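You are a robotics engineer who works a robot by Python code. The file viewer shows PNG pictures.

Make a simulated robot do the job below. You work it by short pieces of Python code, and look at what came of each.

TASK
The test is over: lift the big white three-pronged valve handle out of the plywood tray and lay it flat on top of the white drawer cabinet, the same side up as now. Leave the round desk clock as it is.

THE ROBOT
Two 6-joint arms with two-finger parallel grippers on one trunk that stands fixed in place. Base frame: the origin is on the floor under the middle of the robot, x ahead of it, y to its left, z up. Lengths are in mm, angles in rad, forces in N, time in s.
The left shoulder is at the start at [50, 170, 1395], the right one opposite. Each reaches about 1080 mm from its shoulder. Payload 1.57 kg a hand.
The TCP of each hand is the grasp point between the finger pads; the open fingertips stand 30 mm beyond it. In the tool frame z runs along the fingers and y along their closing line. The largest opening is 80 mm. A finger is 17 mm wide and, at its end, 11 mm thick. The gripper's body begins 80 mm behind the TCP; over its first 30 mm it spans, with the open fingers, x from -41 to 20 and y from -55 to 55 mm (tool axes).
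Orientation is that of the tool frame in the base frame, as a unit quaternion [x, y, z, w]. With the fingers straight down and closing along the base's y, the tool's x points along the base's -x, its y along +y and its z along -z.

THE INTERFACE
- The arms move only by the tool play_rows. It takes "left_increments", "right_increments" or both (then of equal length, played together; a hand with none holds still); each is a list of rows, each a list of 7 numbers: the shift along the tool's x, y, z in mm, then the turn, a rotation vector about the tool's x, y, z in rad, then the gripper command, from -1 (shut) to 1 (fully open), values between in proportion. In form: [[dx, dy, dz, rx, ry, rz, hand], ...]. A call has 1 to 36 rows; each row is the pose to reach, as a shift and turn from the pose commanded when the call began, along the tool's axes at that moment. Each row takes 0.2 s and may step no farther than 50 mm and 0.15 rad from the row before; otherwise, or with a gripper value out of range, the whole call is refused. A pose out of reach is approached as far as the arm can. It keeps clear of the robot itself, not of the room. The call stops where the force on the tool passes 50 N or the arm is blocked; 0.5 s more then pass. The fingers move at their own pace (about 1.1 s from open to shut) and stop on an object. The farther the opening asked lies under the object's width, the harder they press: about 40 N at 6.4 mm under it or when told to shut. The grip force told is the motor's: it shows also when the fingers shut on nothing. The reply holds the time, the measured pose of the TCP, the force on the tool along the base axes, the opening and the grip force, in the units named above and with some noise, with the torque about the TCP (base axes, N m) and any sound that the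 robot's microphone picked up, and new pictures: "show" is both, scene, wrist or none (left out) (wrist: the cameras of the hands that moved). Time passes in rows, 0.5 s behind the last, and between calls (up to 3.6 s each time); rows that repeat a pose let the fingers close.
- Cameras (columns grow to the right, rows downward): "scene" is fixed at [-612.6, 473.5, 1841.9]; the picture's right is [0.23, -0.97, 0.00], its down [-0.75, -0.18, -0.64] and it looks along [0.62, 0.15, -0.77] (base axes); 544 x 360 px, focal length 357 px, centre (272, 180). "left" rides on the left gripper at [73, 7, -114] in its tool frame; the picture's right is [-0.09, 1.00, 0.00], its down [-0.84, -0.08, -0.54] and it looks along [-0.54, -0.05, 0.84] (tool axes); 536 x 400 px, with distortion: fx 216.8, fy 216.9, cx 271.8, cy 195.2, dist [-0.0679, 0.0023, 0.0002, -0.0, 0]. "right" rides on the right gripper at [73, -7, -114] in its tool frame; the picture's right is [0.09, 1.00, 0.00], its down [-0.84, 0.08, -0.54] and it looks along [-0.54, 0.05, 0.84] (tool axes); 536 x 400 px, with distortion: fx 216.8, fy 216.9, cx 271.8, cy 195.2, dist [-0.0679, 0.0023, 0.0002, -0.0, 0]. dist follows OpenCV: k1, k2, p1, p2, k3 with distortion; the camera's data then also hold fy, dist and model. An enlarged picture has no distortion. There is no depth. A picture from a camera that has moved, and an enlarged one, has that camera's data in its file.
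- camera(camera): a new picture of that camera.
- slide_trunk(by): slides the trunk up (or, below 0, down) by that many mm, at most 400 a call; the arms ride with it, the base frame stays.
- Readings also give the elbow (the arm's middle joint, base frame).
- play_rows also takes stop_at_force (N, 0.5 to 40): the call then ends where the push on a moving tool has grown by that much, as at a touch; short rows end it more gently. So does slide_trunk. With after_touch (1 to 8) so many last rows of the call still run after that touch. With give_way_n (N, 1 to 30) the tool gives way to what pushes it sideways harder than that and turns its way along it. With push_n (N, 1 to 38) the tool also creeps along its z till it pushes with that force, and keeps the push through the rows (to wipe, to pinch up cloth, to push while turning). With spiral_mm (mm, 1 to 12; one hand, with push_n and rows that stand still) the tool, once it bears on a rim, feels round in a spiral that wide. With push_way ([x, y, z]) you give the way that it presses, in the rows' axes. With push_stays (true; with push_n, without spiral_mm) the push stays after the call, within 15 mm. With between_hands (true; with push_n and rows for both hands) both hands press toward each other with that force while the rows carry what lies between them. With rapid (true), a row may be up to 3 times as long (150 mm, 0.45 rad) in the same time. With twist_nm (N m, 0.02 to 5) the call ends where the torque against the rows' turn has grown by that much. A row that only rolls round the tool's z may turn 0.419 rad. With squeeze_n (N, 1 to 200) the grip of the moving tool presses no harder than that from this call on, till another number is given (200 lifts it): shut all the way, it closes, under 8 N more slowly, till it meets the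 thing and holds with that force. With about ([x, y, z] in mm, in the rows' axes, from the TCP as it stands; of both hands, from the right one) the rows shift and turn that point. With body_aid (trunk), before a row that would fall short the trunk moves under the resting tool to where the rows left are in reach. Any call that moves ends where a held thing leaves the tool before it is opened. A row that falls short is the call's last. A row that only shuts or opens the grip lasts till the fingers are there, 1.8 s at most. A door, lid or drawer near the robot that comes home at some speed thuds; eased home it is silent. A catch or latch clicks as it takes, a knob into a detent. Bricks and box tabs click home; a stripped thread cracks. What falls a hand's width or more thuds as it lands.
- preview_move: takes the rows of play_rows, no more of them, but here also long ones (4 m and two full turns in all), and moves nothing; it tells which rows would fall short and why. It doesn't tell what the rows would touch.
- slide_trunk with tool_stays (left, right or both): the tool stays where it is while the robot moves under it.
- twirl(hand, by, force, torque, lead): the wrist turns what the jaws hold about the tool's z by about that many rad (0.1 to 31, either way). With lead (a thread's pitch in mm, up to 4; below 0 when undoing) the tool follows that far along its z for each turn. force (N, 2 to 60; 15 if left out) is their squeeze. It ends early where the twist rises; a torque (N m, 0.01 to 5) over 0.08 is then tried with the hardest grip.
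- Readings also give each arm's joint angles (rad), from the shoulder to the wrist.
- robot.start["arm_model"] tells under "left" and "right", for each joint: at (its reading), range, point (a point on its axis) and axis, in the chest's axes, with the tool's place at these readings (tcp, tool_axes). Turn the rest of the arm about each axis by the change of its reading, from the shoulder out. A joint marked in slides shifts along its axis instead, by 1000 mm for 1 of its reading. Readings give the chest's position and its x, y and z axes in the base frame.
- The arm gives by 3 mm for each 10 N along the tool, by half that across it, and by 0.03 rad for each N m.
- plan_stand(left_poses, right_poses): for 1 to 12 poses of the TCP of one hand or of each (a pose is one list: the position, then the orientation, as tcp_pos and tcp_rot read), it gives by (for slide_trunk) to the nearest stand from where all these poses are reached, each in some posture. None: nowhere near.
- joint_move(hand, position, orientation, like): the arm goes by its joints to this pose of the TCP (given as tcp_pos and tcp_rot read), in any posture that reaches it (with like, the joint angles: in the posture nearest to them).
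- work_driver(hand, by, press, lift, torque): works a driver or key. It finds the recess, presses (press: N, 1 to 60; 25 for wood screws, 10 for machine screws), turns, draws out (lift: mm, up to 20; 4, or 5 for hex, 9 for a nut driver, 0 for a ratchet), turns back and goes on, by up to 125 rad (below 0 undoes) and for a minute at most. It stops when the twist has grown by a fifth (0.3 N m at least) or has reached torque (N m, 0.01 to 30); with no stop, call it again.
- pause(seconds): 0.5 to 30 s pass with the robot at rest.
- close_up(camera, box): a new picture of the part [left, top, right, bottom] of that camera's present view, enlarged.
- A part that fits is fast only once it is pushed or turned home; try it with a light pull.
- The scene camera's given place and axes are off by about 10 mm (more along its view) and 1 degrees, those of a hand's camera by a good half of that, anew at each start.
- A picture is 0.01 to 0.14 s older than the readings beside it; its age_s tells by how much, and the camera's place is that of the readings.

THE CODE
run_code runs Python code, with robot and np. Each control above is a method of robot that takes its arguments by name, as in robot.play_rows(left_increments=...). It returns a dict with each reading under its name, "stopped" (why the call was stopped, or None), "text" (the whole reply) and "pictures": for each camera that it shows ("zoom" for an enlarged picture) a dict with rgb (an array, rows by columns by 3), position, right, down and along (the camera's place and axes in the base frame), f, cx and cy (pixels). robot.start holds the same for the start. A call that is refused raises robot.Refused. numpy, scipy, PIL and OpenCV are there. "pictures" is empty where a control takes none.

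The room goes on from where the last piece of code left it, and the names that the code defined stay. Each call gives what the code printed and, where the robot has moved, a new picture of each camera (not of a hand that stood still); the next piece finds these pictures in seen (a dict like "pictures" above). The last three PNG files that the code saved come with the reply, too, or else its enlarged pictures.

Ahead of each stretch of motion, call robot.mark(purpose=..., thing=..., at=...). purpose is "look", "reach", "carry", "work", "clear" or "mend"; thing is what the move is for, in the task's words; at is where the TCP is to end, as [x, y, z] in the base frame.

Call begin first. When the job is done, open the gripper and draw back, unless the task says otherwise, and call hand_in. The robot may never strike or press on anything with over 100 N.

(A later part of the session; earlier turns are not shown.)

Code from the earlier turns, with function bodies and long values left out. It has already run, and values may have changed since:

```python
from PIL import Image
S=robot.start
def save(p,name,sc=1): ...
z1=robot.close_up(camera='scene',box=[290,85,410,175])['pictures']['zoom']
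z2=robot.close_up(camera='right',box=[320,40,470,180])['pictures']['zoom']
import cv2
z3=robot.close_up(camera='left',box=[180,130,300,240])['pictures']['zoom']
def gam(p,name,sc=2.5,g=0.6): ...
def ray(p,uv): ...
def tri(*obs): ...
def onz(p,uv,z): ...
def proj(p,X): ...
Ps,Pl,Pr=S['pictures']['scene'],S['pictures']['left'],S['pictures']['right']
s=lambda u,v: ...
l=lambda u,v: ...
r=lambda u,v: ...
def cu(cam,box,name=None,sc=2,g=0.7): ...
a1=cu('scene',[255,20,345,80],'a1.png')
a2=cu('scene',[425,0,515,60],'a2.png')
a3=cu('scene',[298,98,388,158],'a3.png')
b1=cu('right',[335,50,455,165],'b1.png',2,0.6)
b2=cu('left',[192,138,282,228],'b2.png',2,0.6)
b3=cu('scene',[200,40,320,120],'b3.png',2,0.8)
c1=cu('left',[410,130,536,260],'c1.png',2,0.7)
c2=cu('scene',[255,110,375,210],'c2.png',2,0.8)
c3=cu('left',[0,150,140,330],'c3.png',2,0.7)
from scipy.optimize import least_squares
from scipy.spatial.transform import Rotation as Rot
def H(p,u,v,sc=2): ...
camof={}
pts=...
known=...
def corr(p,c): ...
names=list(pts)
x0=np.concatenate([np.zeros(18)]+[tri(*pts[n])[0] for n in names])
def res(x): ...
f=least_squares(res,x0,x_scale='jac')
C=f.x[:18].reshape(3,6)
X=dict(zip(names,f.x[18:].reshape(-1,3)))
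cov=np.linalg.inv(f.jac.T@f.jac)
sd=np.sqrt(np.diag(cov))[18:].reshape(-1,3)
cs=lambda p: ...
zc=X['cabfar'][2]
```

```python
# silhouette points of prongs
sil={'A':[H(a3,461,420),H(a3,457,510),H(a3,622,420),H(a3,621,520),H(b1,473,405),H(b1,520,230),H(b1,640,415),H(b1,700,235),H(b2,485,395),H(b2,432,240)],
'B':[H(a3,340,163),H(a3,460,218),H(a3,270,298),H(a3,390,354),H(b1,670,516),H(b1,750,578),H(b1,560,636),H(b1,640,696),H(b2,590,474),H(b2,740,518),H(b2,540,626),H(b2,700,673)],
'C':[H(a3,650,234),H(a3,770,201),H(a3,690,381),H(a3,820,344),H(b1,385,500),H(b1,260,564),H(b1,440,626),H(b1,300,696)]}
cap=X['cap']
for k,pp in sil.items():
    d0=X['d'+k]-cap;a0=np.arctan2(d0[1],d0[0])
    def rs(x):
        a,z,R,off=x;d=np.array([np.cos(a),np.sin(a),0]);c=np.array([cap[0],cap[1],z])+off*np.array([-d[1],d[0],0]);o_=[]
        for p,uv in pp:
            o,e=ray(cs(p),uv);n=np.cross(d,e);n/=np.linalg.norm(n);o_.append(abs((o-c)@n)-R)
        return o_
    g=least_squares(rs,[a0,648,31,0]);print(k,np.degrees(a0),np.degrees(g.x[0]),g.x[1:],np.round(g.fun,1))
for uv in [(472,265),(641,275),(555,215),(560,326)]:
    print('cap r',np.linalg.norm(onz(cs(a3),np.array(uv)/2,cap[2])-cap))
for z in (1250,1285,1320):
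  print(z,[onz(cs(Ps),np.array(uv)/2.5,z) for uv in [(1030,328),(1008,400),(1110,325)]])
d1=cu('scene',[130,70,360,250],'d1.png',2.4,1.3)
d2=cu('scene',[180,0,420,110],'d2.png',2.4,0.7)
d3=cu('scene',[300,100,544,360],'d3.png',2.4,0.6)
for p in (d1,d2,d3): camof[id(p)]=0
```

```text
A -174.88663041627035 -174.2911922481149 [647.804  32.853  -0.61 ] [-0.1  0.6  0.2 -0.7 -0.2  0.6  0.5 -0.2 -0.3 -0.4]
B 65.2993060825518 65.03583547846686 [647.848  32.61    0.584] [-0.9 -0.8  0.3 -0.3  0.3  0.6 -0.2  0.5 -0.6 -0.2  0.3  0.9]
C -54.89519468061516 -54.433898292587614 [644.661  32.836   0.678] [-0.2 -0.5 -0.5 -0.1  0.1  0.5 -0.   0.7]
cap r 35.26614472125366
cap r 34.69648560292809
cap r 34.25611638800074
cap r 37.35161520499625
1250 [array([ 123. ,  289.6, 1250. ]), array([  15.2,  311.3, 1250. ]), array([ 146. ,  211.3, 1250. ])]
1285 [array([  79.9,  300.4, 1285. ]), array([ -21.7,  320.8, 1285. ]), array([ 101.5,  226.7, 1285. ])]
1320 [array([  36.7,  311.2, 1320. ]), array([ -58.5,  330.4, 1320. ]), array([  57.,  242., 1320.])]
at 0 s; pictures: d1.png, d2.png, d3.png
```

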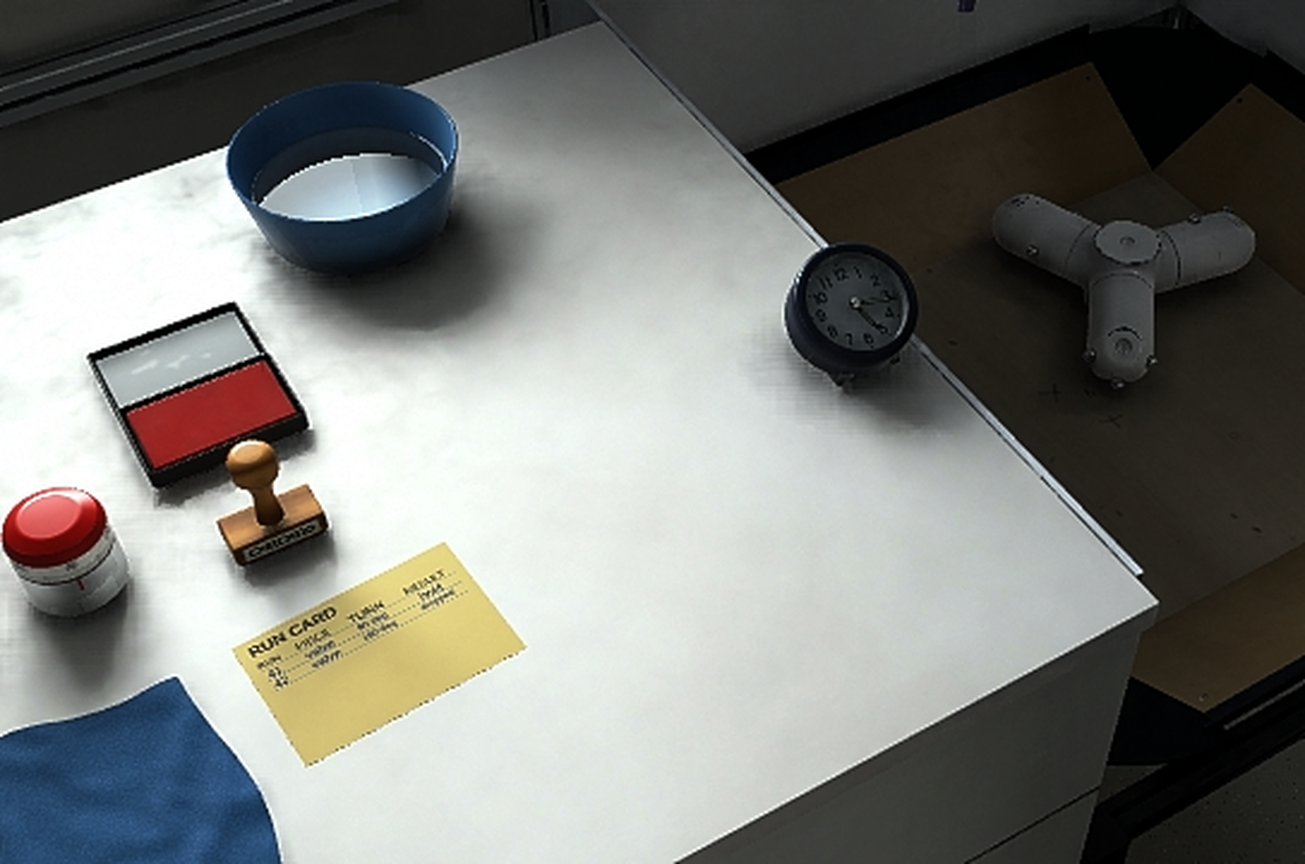

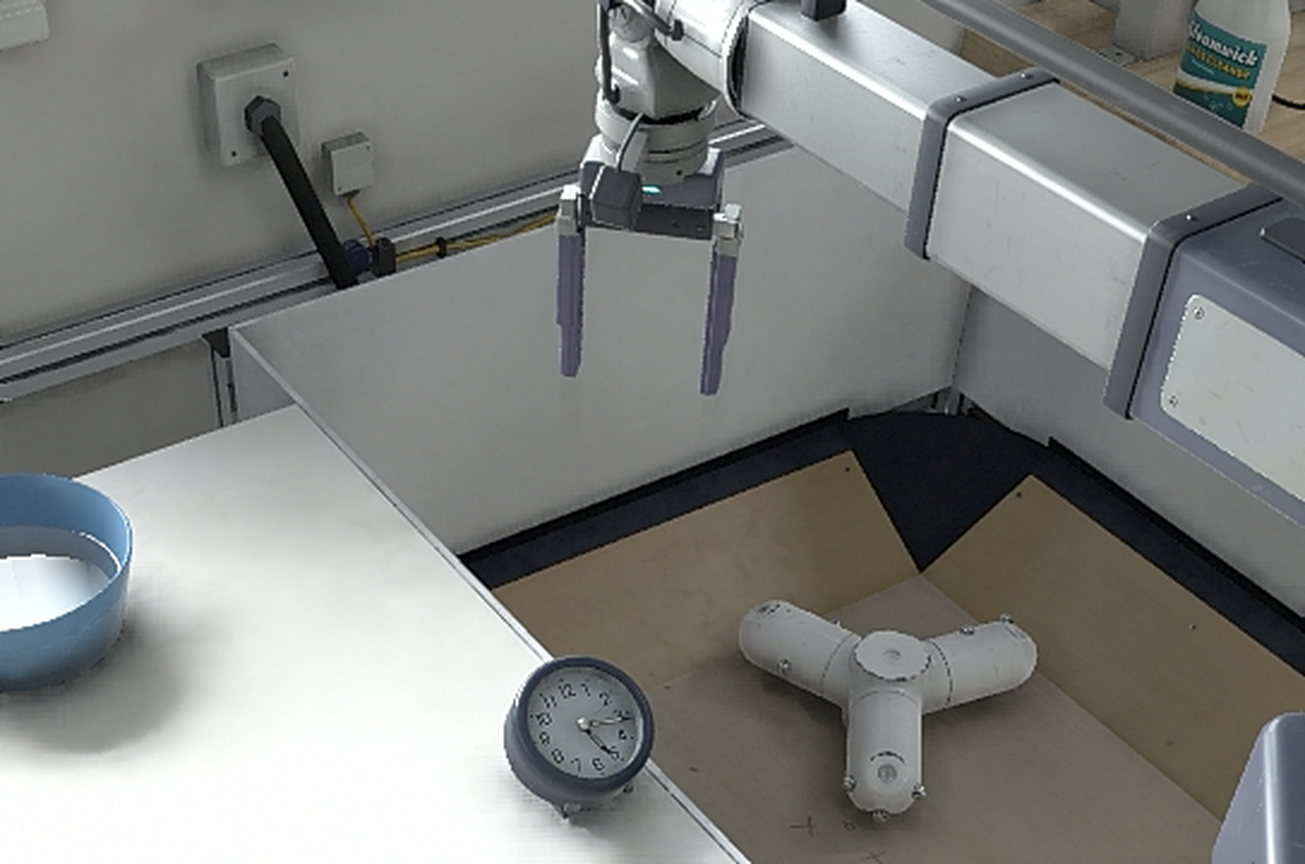

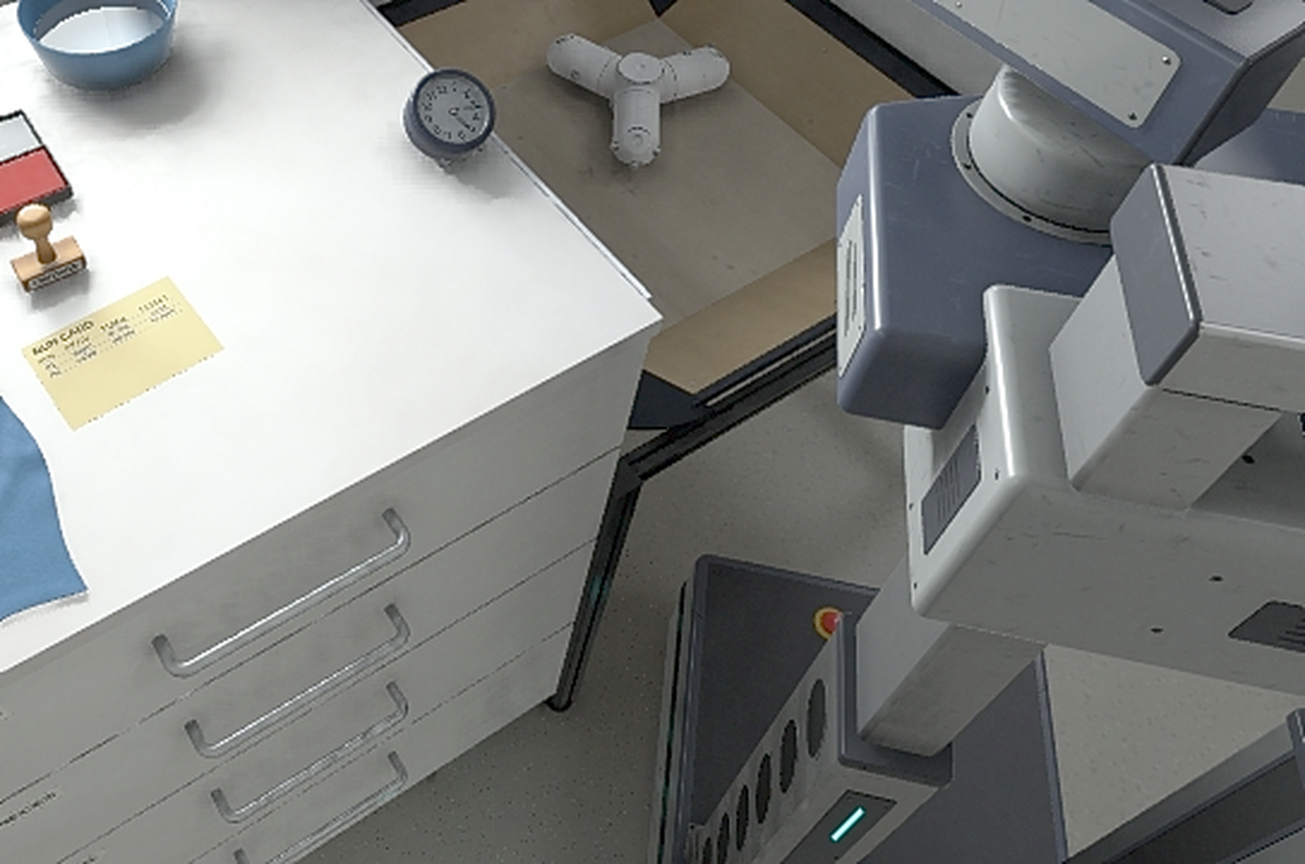

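```python
ZC=zc
D=cs(d1)
g=lambda u,v,z=0:onz(D,np.array([u,v])/2.4,ZC+z)[:2]
# bowl: rim circle for several heights vs. base front edge
rim=[(227,165),(262,105),(350,81),(430,100),(459,140),(420,197),(330,222),(260,207)]
def circ(P):
    P=np.array(P);A=np.c_[2*P,np.ones(len(P))];w=np.linalg.lstsq(A,(P**2).sum(1),rcond=None)[0];return w[:2],np.sqrt(w[2]+w[:2]@w[:2])
for h in (50,65,80): print(h,circ([g(*q,h) for q in rim]))
print('base',circ([g(*q,3) for q in [(278,253),(305,268),(345,273),(395,263),(435,238)]]))
print('clock feet',onz(cs(c2),np.array([321,290])/2,ZC),onz(cs(c2),np.array([408,256])/2,ZC),'face',onz(cs(c2),np.array([344,166])/2,ZC+60))
# top view
xs=np.arange(700,-350,-1.);ys=np.arange(1250,350,-1.)
GX,GY=np.meshgrid(xs,ys,indexing='ij')
uv=proj(D,np.c_[GX.ravel(),GY.ravel(),np.full(GX.size,ZC)]).reshape(*GX.shape,2).astype(np.float32)
top=cv2.remap(np.asarray(d1['rgb']).astype(np.uint8),uv[...,0],uv[...,1],cv2.INTER_LINEAR)
bc,br=circ([g(*q,65) for q in rim])
clock=np.array([252,632.]);cr=58
obs=[(bc,br),(clock,cr)]+[(g(*q),0) for q in [(444,543),(485,595),(526,648),(470,678),(415,708),(311,428),(240,310),(275,370),(332,530)]]
U=np.array([1,1])/2**.5;V=np.array([-1,1])/2**.5
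def clear(c,a):
    m=1e9
    for k in range(3):
        d=np.array([np.cos(a+k*2*np.pi/3),np.sin(a+k*2*np.pi/3)]);e=c+d*125
        for o,R in obs:
            t=np.clip((o-c)@d,0,125);m=min(m,np.linalg.norm(o-c-t*d)-R-36)
        m=min(m,e@U-341-36,e@V-224-36,1093-e@U-36)
    return m
out=[]
for u in range(420,1000,10):
    for v in range(300,560,10):
        c=u*U+v*V
        for a in range(180,300,5): out.append((clear(c,np.radians(a)),u,v,a,*c))
out.sort(reverse=True);out=np.array(out);print(out[:8].round());print(out[out[:,1]<600][:4].round());print(out[out[:,1]>700][:4].round())
for row,col in ((out[out[:,1]<600][0],(255,0,0)),(out[out[:,1]>700][0],(0,160,0))):
    c=row[4:];px=lambda P:(int(1250-P[1]),int(700-P[0]))
    for k in range(3):
        a=np.radians(row[3]+120*k);cv2.line(top,px(c),px(c+160*np.array([np.cos(a),np.sin(a)])),col,6)
for o,R in obs: cv2.circle(top,px(o),int(R)+1,(255,0,255),1)
Image.fromarray(top).save('top.png')
```

```text
50 (array([ 337.012, 1040.678]), np.float64(86.41727364421568))
65 (array([ 318.936, 1029.929]), np.float64(84.78844765061451))
80 (array([ 300.876, 1019.209]), np.float64(83.14269034904903))
base (array([ 321.318, 1031.764]), np.float64(70.3780978116834))
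clock feet [ 224.7  633.  1008.5] [ 256.2  598.  1008.5] face [ 244.8  628.2 1068.5]
[[ 53. 510. 440. 295.  49. 672.]
 [ 53. 510. 430. 290.  57. 665.]
 [ 53. 520. 430. 295.  64. 672.]
 [ 53. 510. 430. 295.  57. 665.]
 [ 52. 520. 440. 180.  57. 679.]
 [ 52. 500. 420. 285.  57. 651.]
 [ 52. 720. 420. 225. 212. 806.]
 [ 52. 710. 420. 225. 205. 799.]]
[[ 53. 510. 440. 295.  49. 672.]
 [ 53. 510. 430. 290.  57. 665.]
 [ 53. 520. 430. 295.  64. 672.]
 [ 53. 510. 430. 295.  57. 665.]]
[[ 52. 720. 420. 225. 212. 806.]
 [ 52. 710. 420. 225. 205. 799.]
 [ 51. 710. 430. 220. 198. 806.]
 [ 48. 720. 420. 230. 212. 806.]]
at 0 s; pictures: top.png
```

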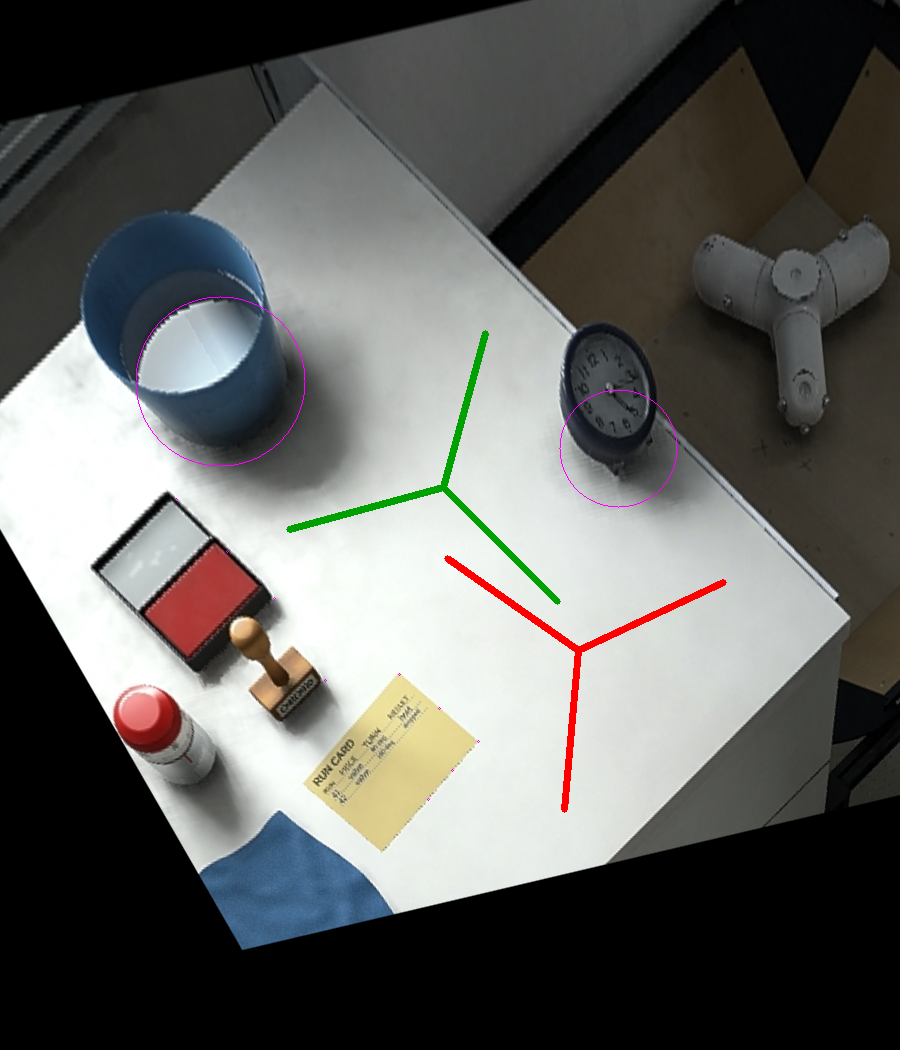

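```python
R0=Rot.from_quat([0,1,0,0])
def yawR(a): return Rot.from_rotvec([0,0,a])*R0
def rows_from(p0,r0,poses,grip):
    return [list(map(float,np.r_[r0.inv().apply(np.array(p)-p0),(r0.inv()*q).as_rotvec(),grip])) for p,q in poses]
def ease(n): 
    t=np.arange(1,n+1)/n;return t*t*(3-2*t)
aA=np.radians(5.3);dA=np.array([np.cos(aA),np.sin(aA),0])
pl0=np.array(S['left_tcp_pos']);rl0=Rot.from_quat(S['left_tcp_rot'])
pr0=np.array(S['right_tcp_pos']);rr0=Rot.from_quat(S['right_tcp_rot'])
G=np.array([cap[0],cap[1],647.])-38*dA
pl1=np.array([G[0],G[1],pl0[2]])
N=14
Lp=[(pl0+(pl1-pl0)*t,yawR(aA*t)) for t in ease(N)]
e=np.array([0.9546,0.2978,0]);ax=np.array([0.2978,-0.9546,0]);w0=pr0+[0,0,220]
Rp=[]
for t in ease(N):
    q=Rot.from_rotvec(ax*np.radians(70)*t)
    Rp.append((w0-260*t*e+q.apply([0,0,-220]),q*rr0))
print(G,Rp[-1][0])
Lr=rows_from(pl0,rl0,Lp,1);Rr=rows_from(pr0,rr0,Rp,1)
print(robot.preview_move(left_increments=Lr,right_increments=Rr)['text'])
print(robot.plan_stand(left_poses=[list(G)+list(yawR(aA).as_quat())])['text'])
```

```text
[785.37  442.048 647.   ] [ 734.254   43.538 1318.249]
every row is in reach
by: None
at 0 s; pictures: scene
```

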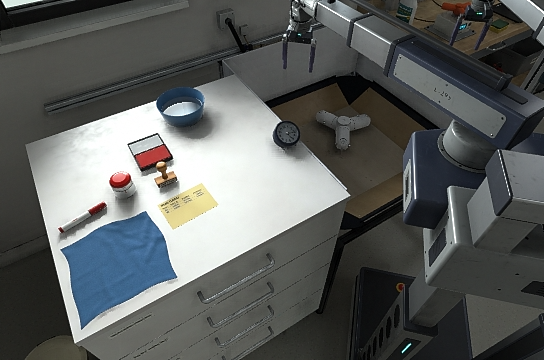

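```python
q=list(yawR(aA).as_quat())
for z in (1174,1000,900,800,774,750,724,700,674,660,650,624,600):
    print(z,robot.plan_stand(left_poses=[[G[0],G[1],z]+q])['text'])
print(robot.preview_move(left_increments=rows_from(pl0,rl0,[Lp[-1],(G,yawR(aA))],1))['text'])
```

```text
1174 by: 0.0
1000 by: None
900 by: None
800 by: None
774 by: -400.0
750 by: None
724 by: None
700 by: None
674 by: -500.0
660 by: None
650 by: None
624 by: None
600 by: None
left hand would fall short: row 2 (row 2: the arm can't take that pose from this posture; short by 528.0 mm and 0.0 rad; no clear posture reaches the last pose from here; with body_aid the robot looks for a place from which the rows are in reach)
at 0 s; pictures: scene
```

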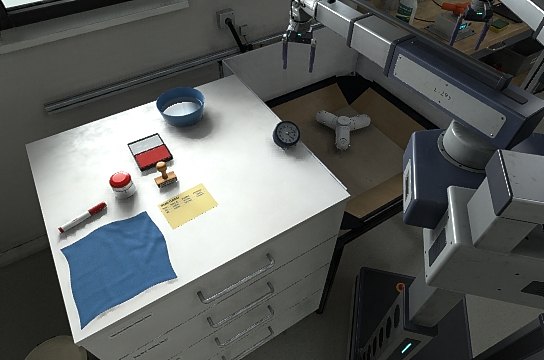

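```python
robot.mark(purpose='reach',thing='big white three-pronged valve handle',at=[float(v) for v in G])
r1=robot.play_rows(left_increments=Lr,right_increments=Rr)
print(r1['text'])
```

```text
t: 4.0
left_tcp_pos: [785.5, 442.1, 1174.2]
left_tcp_rot: [-0.045, 0.999, -0.001, 0.0]
left_contact_force: [-0.8, 1.3, 1.1]
left_wrist_torque: [0.02, 0.0, 0.03]
left_opening: 79.8
left_finger_force: 0.0
left_joint angles: [0.354, 0.0, 0.192, 0.192, 0.002, -1.571, -0.265]
left_elbow: [690.9, 406.0, 1396.6]
right_tcp_pos: [732.7, 43.7, 1319.1]
right_tcp_rot: [-0.001, 0.819, 0.17, 0.548]
right_contact_force: [-0.1, 0.5, -0.5]
right_wrist_torque: [-0.01, 0.0, 0.01]
right_opening: 80.3
right_finger_force: 0.0
right_joint angles: [-0.304, 0.0, 0.033, 0.075, -0.009, -0.347, 0.307]
right_elbow: [439.3, -45.9, 1395.0]
left joints allow a turn about the tool's z of: [2.618, -3.142]
right joints allow a turn about the tool's z of: [2.618, -3.316]
trunk travel left (down, up): [-900.0, 70.0]
chest position: [0.4, 0.6, 1394.1]
chest axes: [[1.0, 0.0, -0.0006], [0.0, 1.0, -0.0006], [0.0006, 0.0006, 1.0]]
at 4 s; pictures: scene, right, left
```

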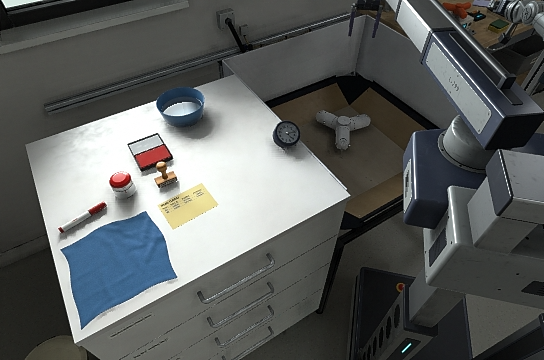

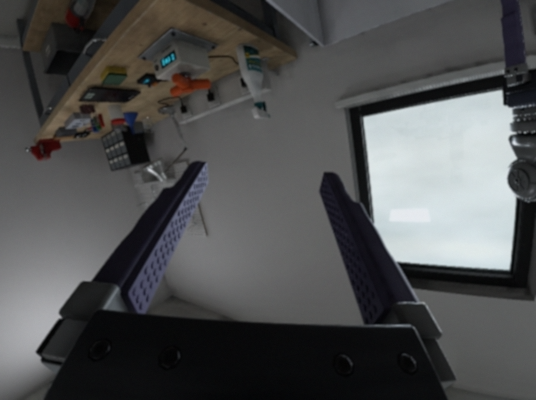

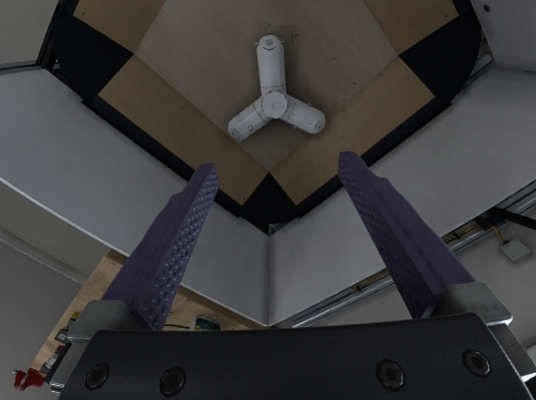

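```python
e1=cu('left',[215,25,335,145],'e1.png',2,0.7);camof[id(e1)]=1
print(proj(cs(e1),[X['cap'],X['dA'],X['dB'],X['dC']])*2)
r2=robot.slide_trunk(by=-400)
print(r2['text'])
e2=robot.camera(camera='left')['pictures']['left'];camof[id(e2)]=1
gam(e2,'e2.png',2.5,0.7)
print(proj(cs(e2),[X['cap'],X['dA'],X['dB'],X['dC']])*2.5)
```

```text
[[533.236 539.866]
 [501.051 126.099]
 [813.086 670.786]
 [285.327 718.47 ]]
t: 8.9
left_tcp_pos: [785.9, 440.8, 773.1]
left_tcp_rot: [-0.045, 0.999, -0.001, 0.0]
left_contact_force: [-0.6, -0.4, 0.4]
left_wrist_torque: [0.02, -0.02, 0.02]
left_opening: 79.8
left_finger_force: 0.0
left_joint angles: [0.353, 0.0, 0.192, 0.192, 0.0, -1.571, -0.264]
left_elbow: [691.9, 407.9, 993.3]
right_tcp_pos: [732.6, 43.8, 918.3]
right_tcp_rot: [-0.001, 0.82, 0.169, 0.547]
right_contact_force: [1.0, 0.0, -0.2]
right_wrist_torque: [-0.02, 0.01, 0.0]
right_opening: 80.3
right_finger_force: 0.0
right_joint angles: [-0.304, 0.0, 0.033, 0.075, -0.009, -0.351, 0.307]
right_elbow: [438.5, -47.9, 998.7]
trunk travel left (down, up): [-500.0, 470.0]
chest position: [0.7, 1.8, 994.2]
chest axes: [[1.0, 0.0, -0.0007], [0.0, 1.0, -0.0006], [0.0007, 0.0006, 1.0]]
[[691.863 445.337]
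 [654.548  18.143]
 [946.149 535.087]
 [470.076 565.84 ]]
at 9 s; pictures: scene, right, left, e1.png, e2.png
```

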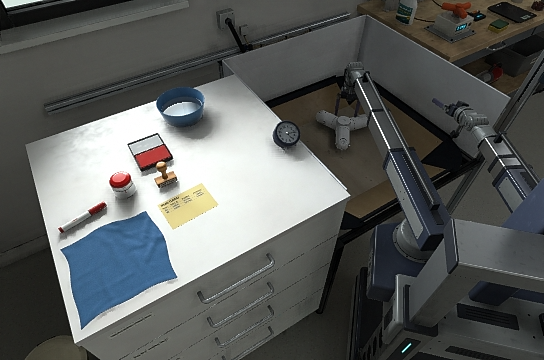

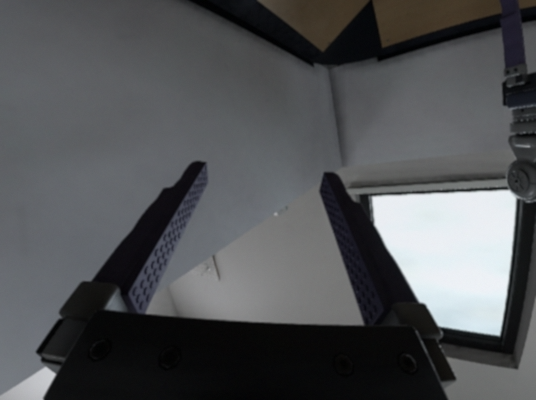

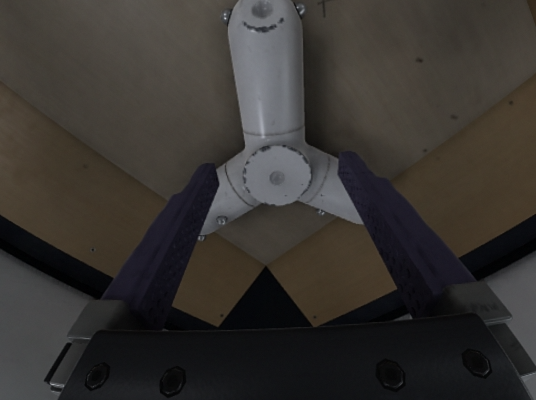

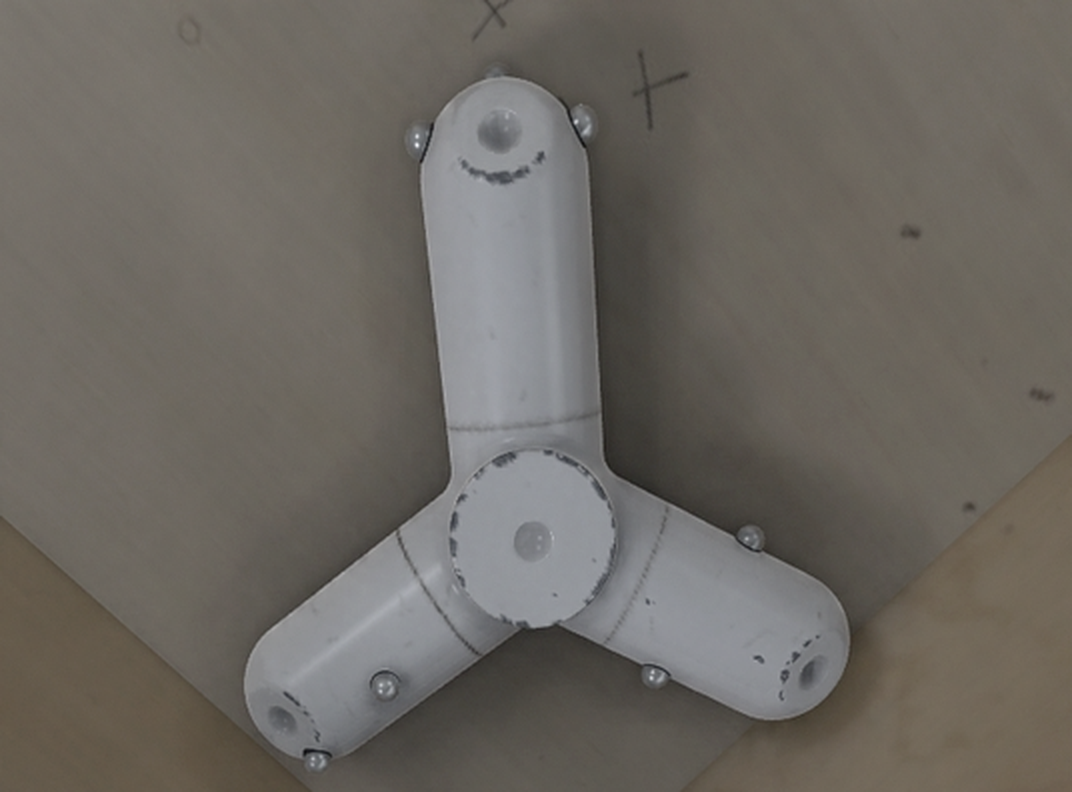

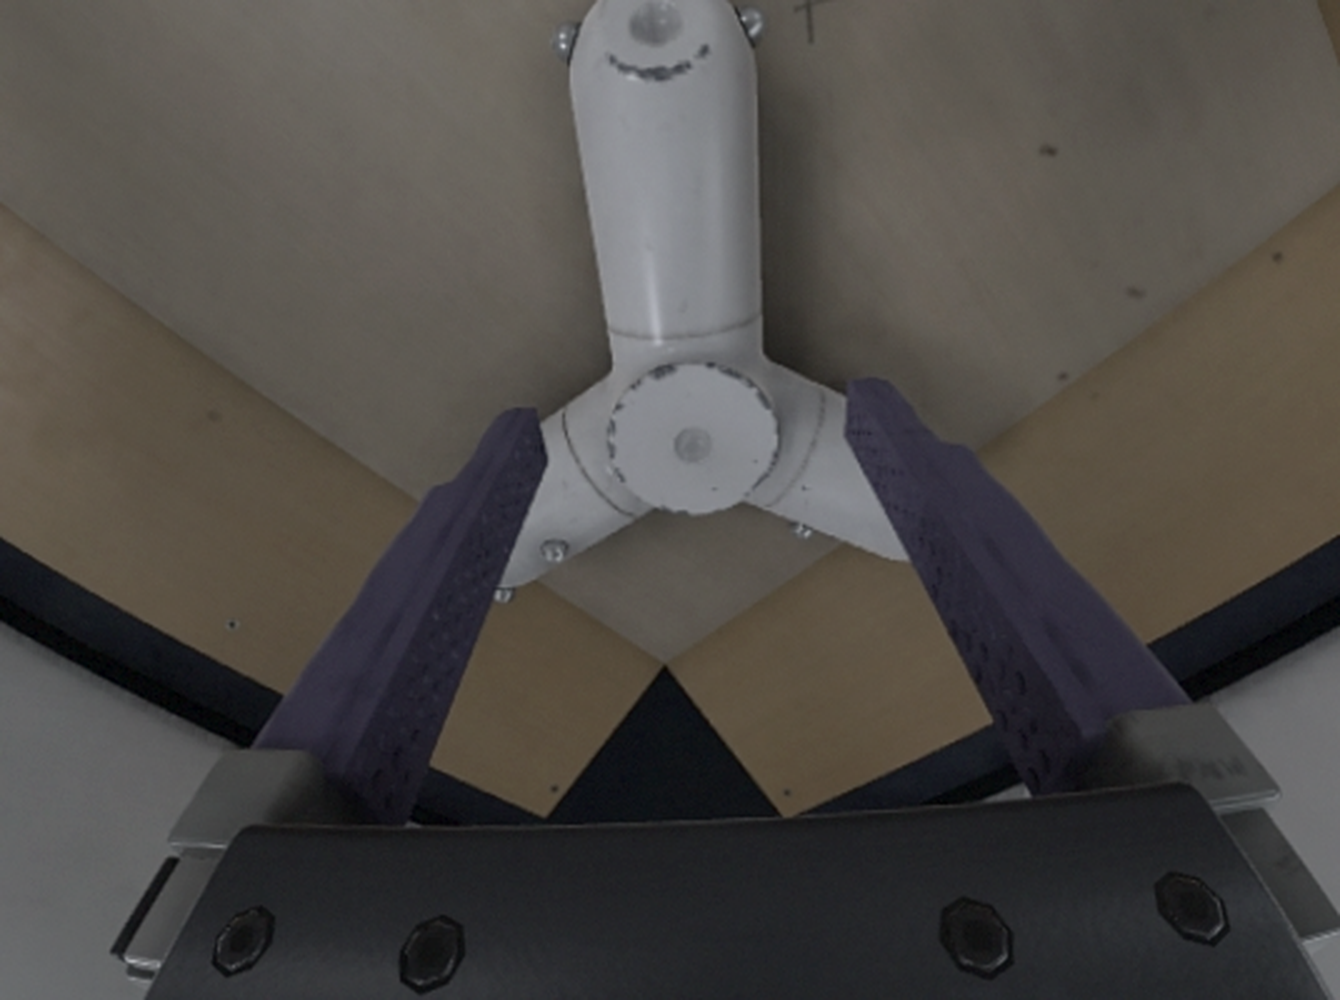

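```python
E=lambda u,v:(e2,(u/2.5,v/2.5))
add={'cap':[H(e1,533,541),E(692,445)],'dA':[H(e1,499,130),E(656,22)],'dB':[H(e1,812,672)],'dC':[H(e1,282,717)],'bA1':[H(e1,583,123),E(751,22)],'bA3':[H(e1,418,140),E(566,42)],
'bB1':[H(e1,750,538)],'bB2':[H(e1,655,676),E(802,528)],'bC1':[H(e1,384,686),E(554,551)],'bC2':[H(e1,316,761),E(504,594)],'X2':[H(e1,646,85),E(809,6)],'m1':[H(e1,910,232),E(1048,150)],'m2':[H(e1,969,507),E(1063,376)],'far':[E(665,664)]}
for k,v in add.items(): pts[k]=pts[k]+v
pl=np.array(r2['left_tcp_pos']);rl=Rot.from_quat(r2['left_tcp_rot'])
print('cam in tool',rl.inv().apply(e2['position']-pl))
Mc=np.stack([e2['right'],e2['down'],e2['along']],1)
tcp_e2=e2['position']-rl.apply([73,7,-114])
tips=[(tcp_e2+rl.apply(t),np.array(uv)/2.5) for t,uv in [([8.5,-40,30],(536,408)),([-8.5,-40,30],(547,462)),([8.5,40,30],(849,381)),([-8.5,40,30],(845,433))]]
for P,uv in tips: print(uv*2.5,proj(e2,P)*2.5,proj(cs(e2),P)*2.5)
def res2(x):
    return np.r_[res(x),np.concatenate([(proj(corr(e2,x[6:12]),P)[0]-uv)/1.5 for P,uv in tips])]
f2=least_squares(res2,f.x,x_scale='jac')
C2=f2.x[:18].reshape(3,6);X2=dict(zip(names,f2.x[18:].reshape(-1,3)))
print(C2,np.sqrt(np.mean(f2.fun**2)),f2.fun[-8:])
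for n in ('cap','dA','dB','dC','X2','far','cabfar'): print(n,X2[n].round(1),rl.inv().apply(X2[n]-tcp_e2).round(1))
print(tcp_e2)
for k,pp in sil.items():
    cp=X2['cap'];d0=X2['d'+k]-cp;a0=np.arctan2(d0[1],d0[0])
    if k=='A': pp=pp+[E(572,100),E(607,325),E(757,100),E(762,310)]
    def rs(x):
        a,z,R,off=x;d=np.array([np.cos(a),np.sin(a),0]);c=np.array([cp[0],cp[1],z])+off*np.array([-d[1],d[0],0]);o_=[]
        for p,uv in pp:
            o,e=ray(corr(p,C2[camof[id(p)]]),uv);n=np.cross(d,e);n/=np.linalg.norm(n);o_.append(abs((o-c)@n)-R)
        return o_
    gg=least_squares(rs,[a0,648,31,0]);print(k,np.degrees(gg.x[0]),gg.x[1:])
e3=cu('scene',[380,70,544,210],'e3.png',2.4,0.6)
```

```text
cam in tool [  72.092    8.787 -115.411]
[536. 408.] [[540.37  419.293]] [[538.227 410.918]]
[547. 462.] [[552.882 468.87 ]] [[551.464 463.909]]
[849. 381.] [[815.032 395.416]] [[830.672 386.535]]
[845. 433.] [[812.934 447.482]] [[827.465 442.329]]
[[-2.289 -5.969 -6.55   0.011  0.003  0.003]
 [-3.333  1.6   16.528 -0.    -0.002 -0.004]
 [ 4.053 -2.365  6.282  0.001  0.005 -0.002]] 0.48052362997502424 [ 0.567 -0.887  1.323 -0.4   -1.017 -0.585 -1.074  1.229]
cap [828.2 444.2 680.8] [-41.5  -2.   93.8]
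dA [687.6 431.5 661.4] [ 99.6  -2.  113.1]
dB [886.7 571.  664.3] [-111.2  119.1  110. ]
dC [907.5 329.7 664.1] [-110.2 -123.2  110.6]
X2 [670.4 490.3 600.1] [111.5  58.2 174.3]
far [1063.2  426.5  599.8] [-274.   -40.6  174.8]
cabfar [ 624.6  929.7 1000.7] [ 117.6  499.2 -227.2]
[786.644 442.664 774.508]
A -174.48701115302566 [640.804  32.976  -0.33 ]
B 65.06335899346155 [640.719  32.688   0.403]
C -54.4064411878143 [637.61   32.921   0.728]
at 9 s; pictures: e3.png
```

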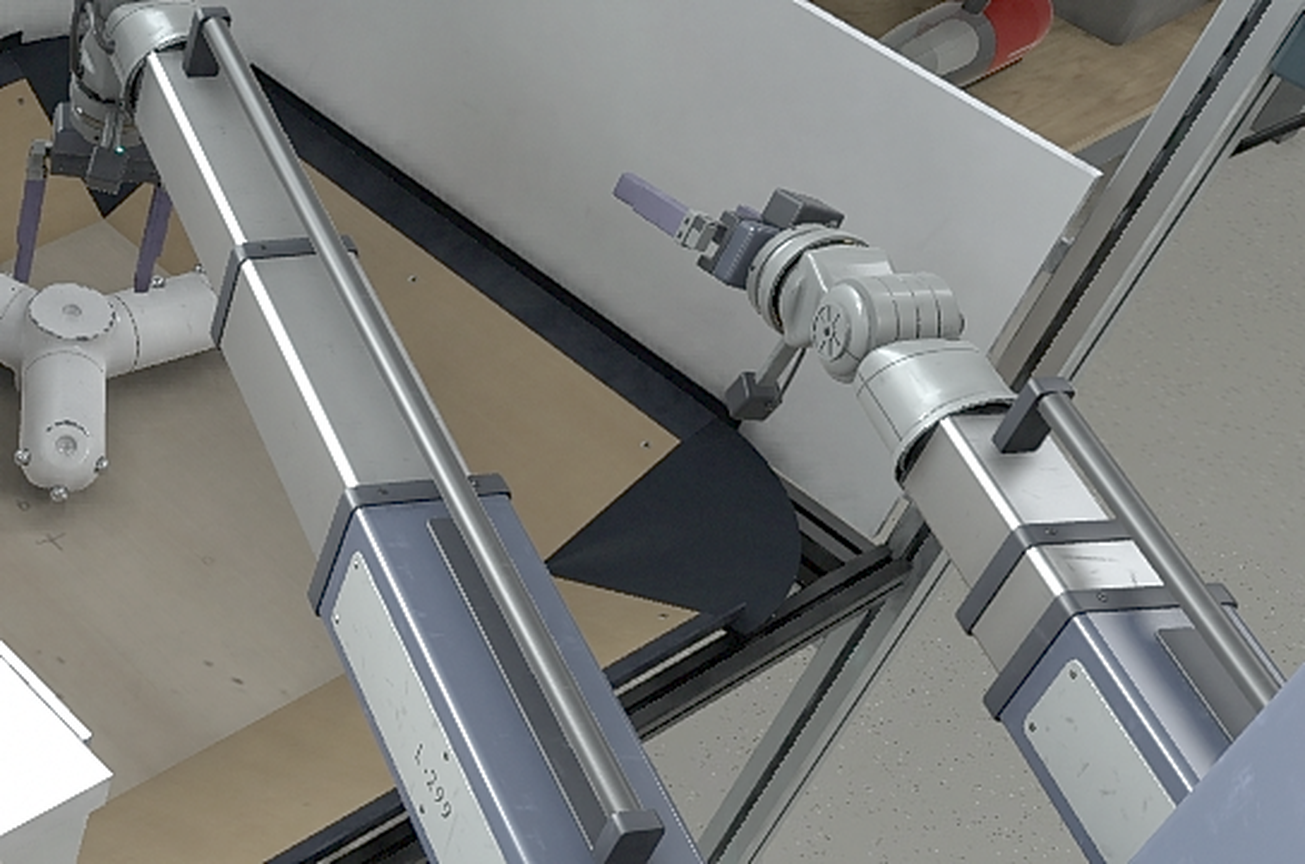

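```python
r3=robot.slide_trunk(by=-128,stop_at_force=10)
print(r3['text'])
e4=robot.camera(camera='left')['pictures']['left'];camof[id(e4)]=1
gam(e4,'e4.png',2.5,0.7)
e5=cu('scene',[298,92,388,158],'e5.png',2,0.6);camof[id(e5)]=0
```

```text
t: 17.6
left_tcp_pos: [785.6, 442.5, 646.0]
left_tcp_rot: [-0.045, 0.999, -0.001, 0.0]
left_contact_force: [-0.3, -0.8, 0.3]
left_wrist_torque: [-0.01, -0.01, 0.0]
left_opening: 79.8
left_finger_force: 0.0
left_joint angles: [0.354, 0.0, 0.192, 0.192, 0.002, -1.571, -0.264]
left_elbow: [690.8, 407.1, 868.7]
right_tcp_pos: [733.6, 42.9, 789.9]
right_tcp_rot: [0.0, 0.82, 0.169, 0.547]
right_contact_force: [-0.9, 1.1, -0.2]
right_wrist_torque: [0.02, -0.01, 0.02]
right_opening: 80.3
right_finger_force: 0.0
right_joint angles: [-0.304, 0.0, 0.035, 0.073, -0.009, -0.351, 0.307]
right_elbow: [440.9, -46.1, 866.3]
trunk travel left (down, up): [-372.0, 598.0]
chest position: [0.3, -0.3, 867.2]
chest axes: [[1.0, 0.0, -0.0006], [0.0, 1.0, -0.0006], [0.0006, 0.0006, 1.0]]
at 18 s; pictures: scene, right, left, e4.png, e5.png
```

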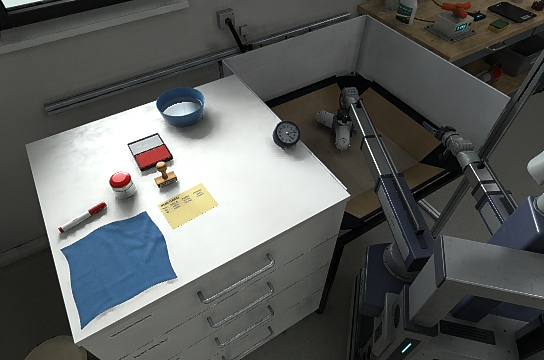

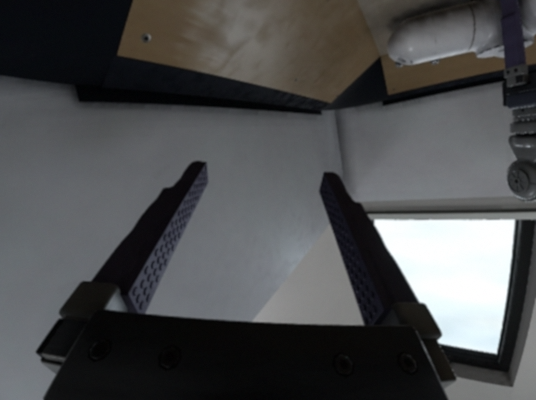

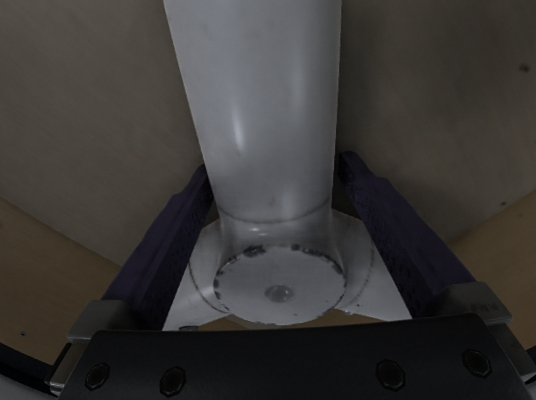

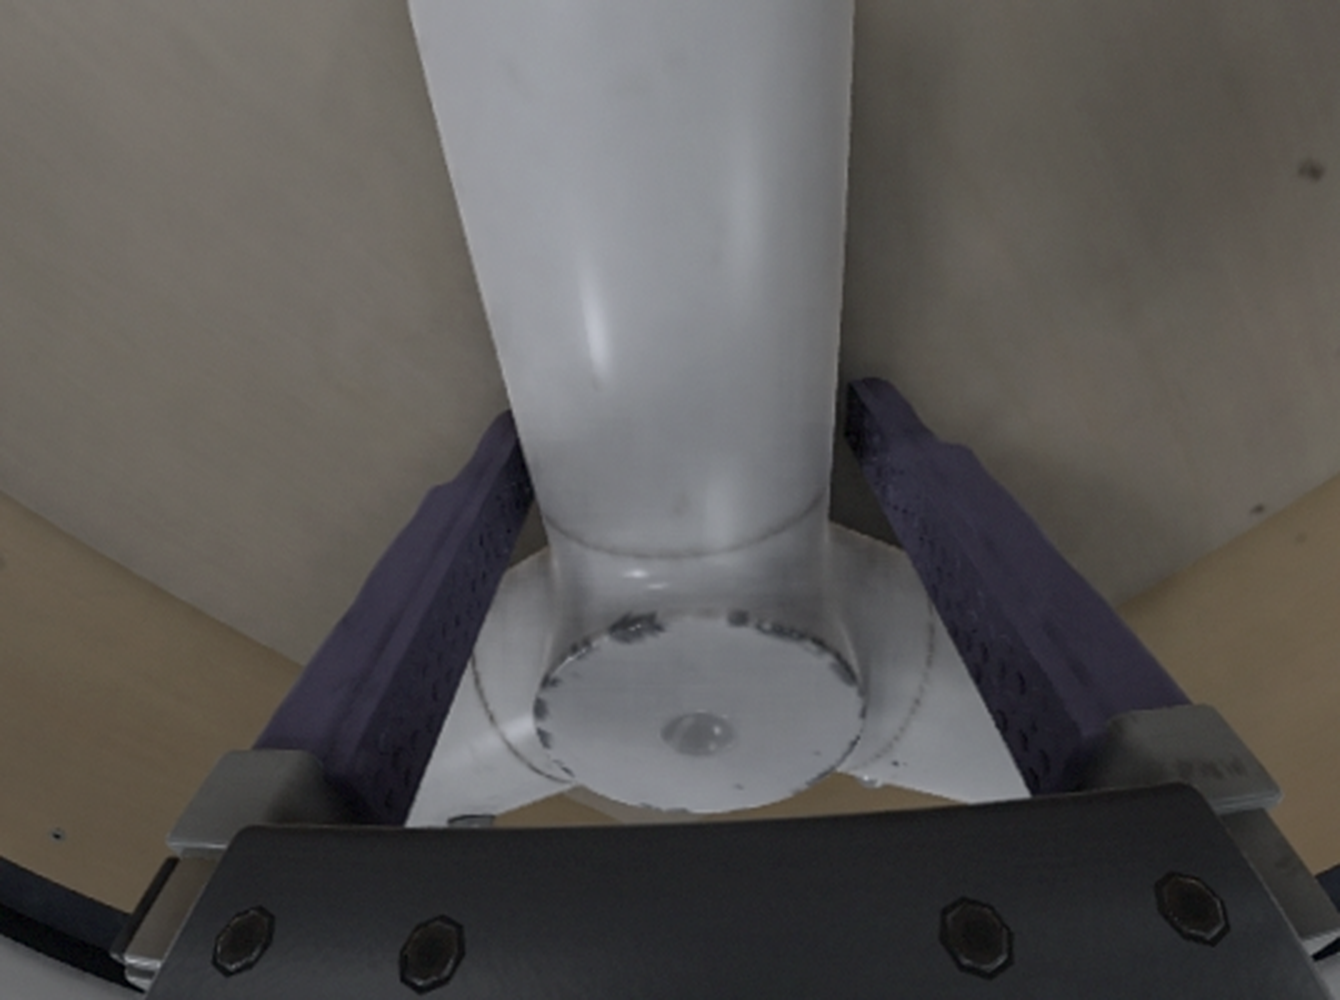

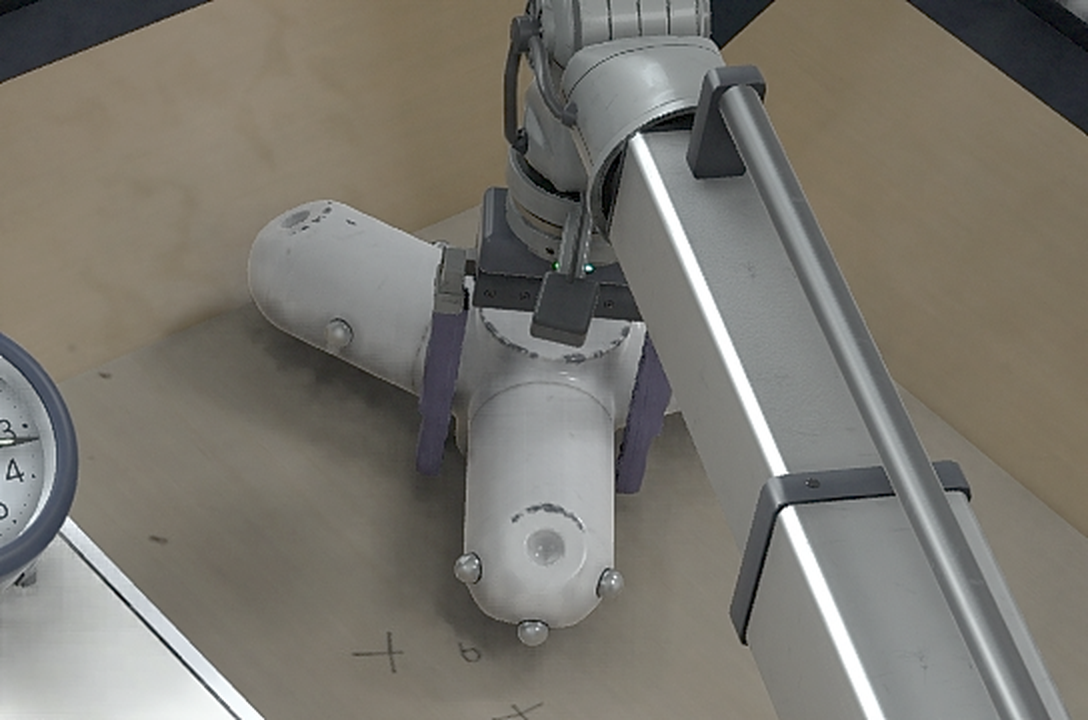

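```python
e6=cu('right',[440,0,536,75],'e6.png',2.4,0.55);camof[id(e6)]=2
pl=np.array(r3['left_tcp_pos']);rl=Rot.from_quat(r3['left_tcp_rot'])
for CC,XX in ((C,X),(C2,X2)):
    print(proj(corr(e4,CC[1]),XX['cap'])*2.5,'obs 697,734')
    print(proj(corr(e5,CC[0]),[pl+rl.apply([8.5,45.5,30]),pl+rl.apply([8.5,-45.5,30])])*2,'obs 428,473; 628,492')
    print(proj(corr(e6,CC[2]),[pl+rl.apply([8.5,-51,30]),pl+rl.apply([-8.5,-51,30]),pl+rl.apply([0,-51,0]),XX['cap']])*2.4)
```

```text
[[699.589 739.321]] obs 697,734
[[432.24  483.074]
 [629.485 501.433]] obs 428,473; 628,492
[[856.287 -47.106]
 [677.872  74.466]
 [747.25  281.04 ]
 [674.624 716.522]]
[[702.466 735.607]] obs 697,734
[[429.888 478.194]
 [627.182 496.889]] obs 428,473; 628,492
[[ 956.717 -121.883]
 [ 764.532    9.382]
 [ 836.574  223.355]
 [ 698.571  653.345]]
at 18 s; pictures: e6.png
```

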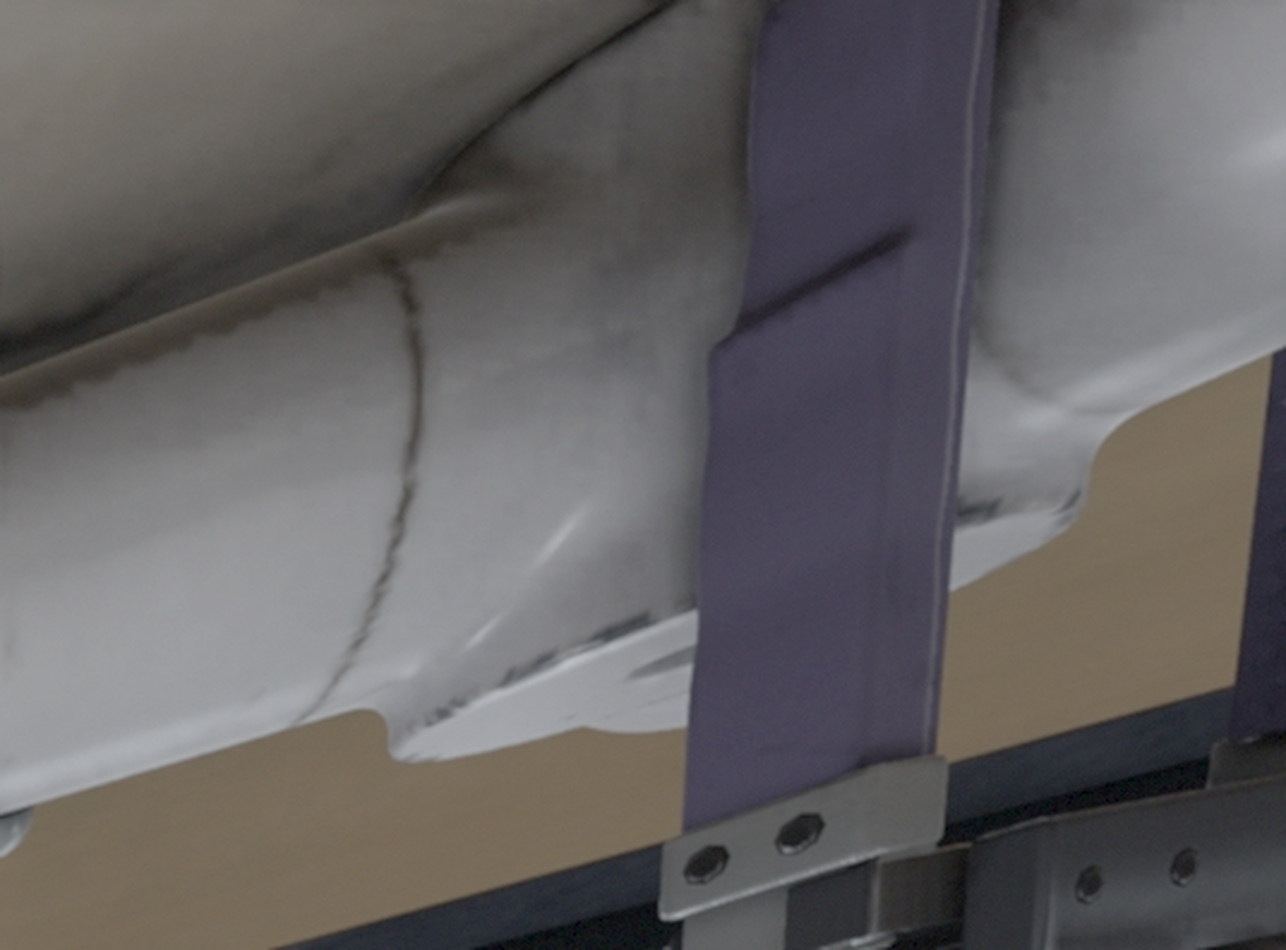

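```python
C,X=C2,X2
robot.mark(purpose='reach',thing='big white three-pronged valve handle',at=[792,441,646])
r4=robot.play_rows(left_increments=[[-6,-2,0,0,0,0,1]]+[[-6,-2,0,0,0,0,-1]]*3)
print(r4['text'])
```

```text
t: 19.1
left_tcp_pos: [791.9, 439.2, 646.2]
left_tcp_rot: [-0.044, 0.999, -0.001, -0.001]
left_contact_force: [1.4, -0.5, 1.4]
left_mean force: [0.88, -0.33, 0.72]
left_wrist_torque: [-0.03, -0.02, -0.03]
left_opening: 65.1
left_finger_force: 40.0
left_joint angles: [0.349, 0.0, 0.195, 0.195, 0.002, -1.571, -0.26]
left_elbow: [696.4, 404.6, 865.1]
right_tcp_pos: [733.6, 42.9, 789.8]
right_tcp_rot: [0.0, 0.82, 0.169, 0.547]
right_contact_force: [0.0, -0.2, 0.7]
right_mean force: [-0.32, -0.13, 0.15]
right_wrist_torque: [0.02, -0.02, 0.02]
right_opening: 80.3
right_finger_force: 0.0
right_joint angles: [-0.304, 0.0, 0.035, 0.073, -0.009, -0.351, 0.307]
right_elbow: [440.9, -46.1, 866.3]
left joints allow a turn about the tool's z of: [2.618, -3.142]
trunk travel left (down, up): [-372.0, 598.0]
chest position: [0.4, -0.3, 867.2]
chest axes: [[1.0, 0.0, -0.0006], [0.0, 1.0, -0.0005], [0.0006, 0.0005, 1.0]]
at 19 s; pictures: scene, left
```

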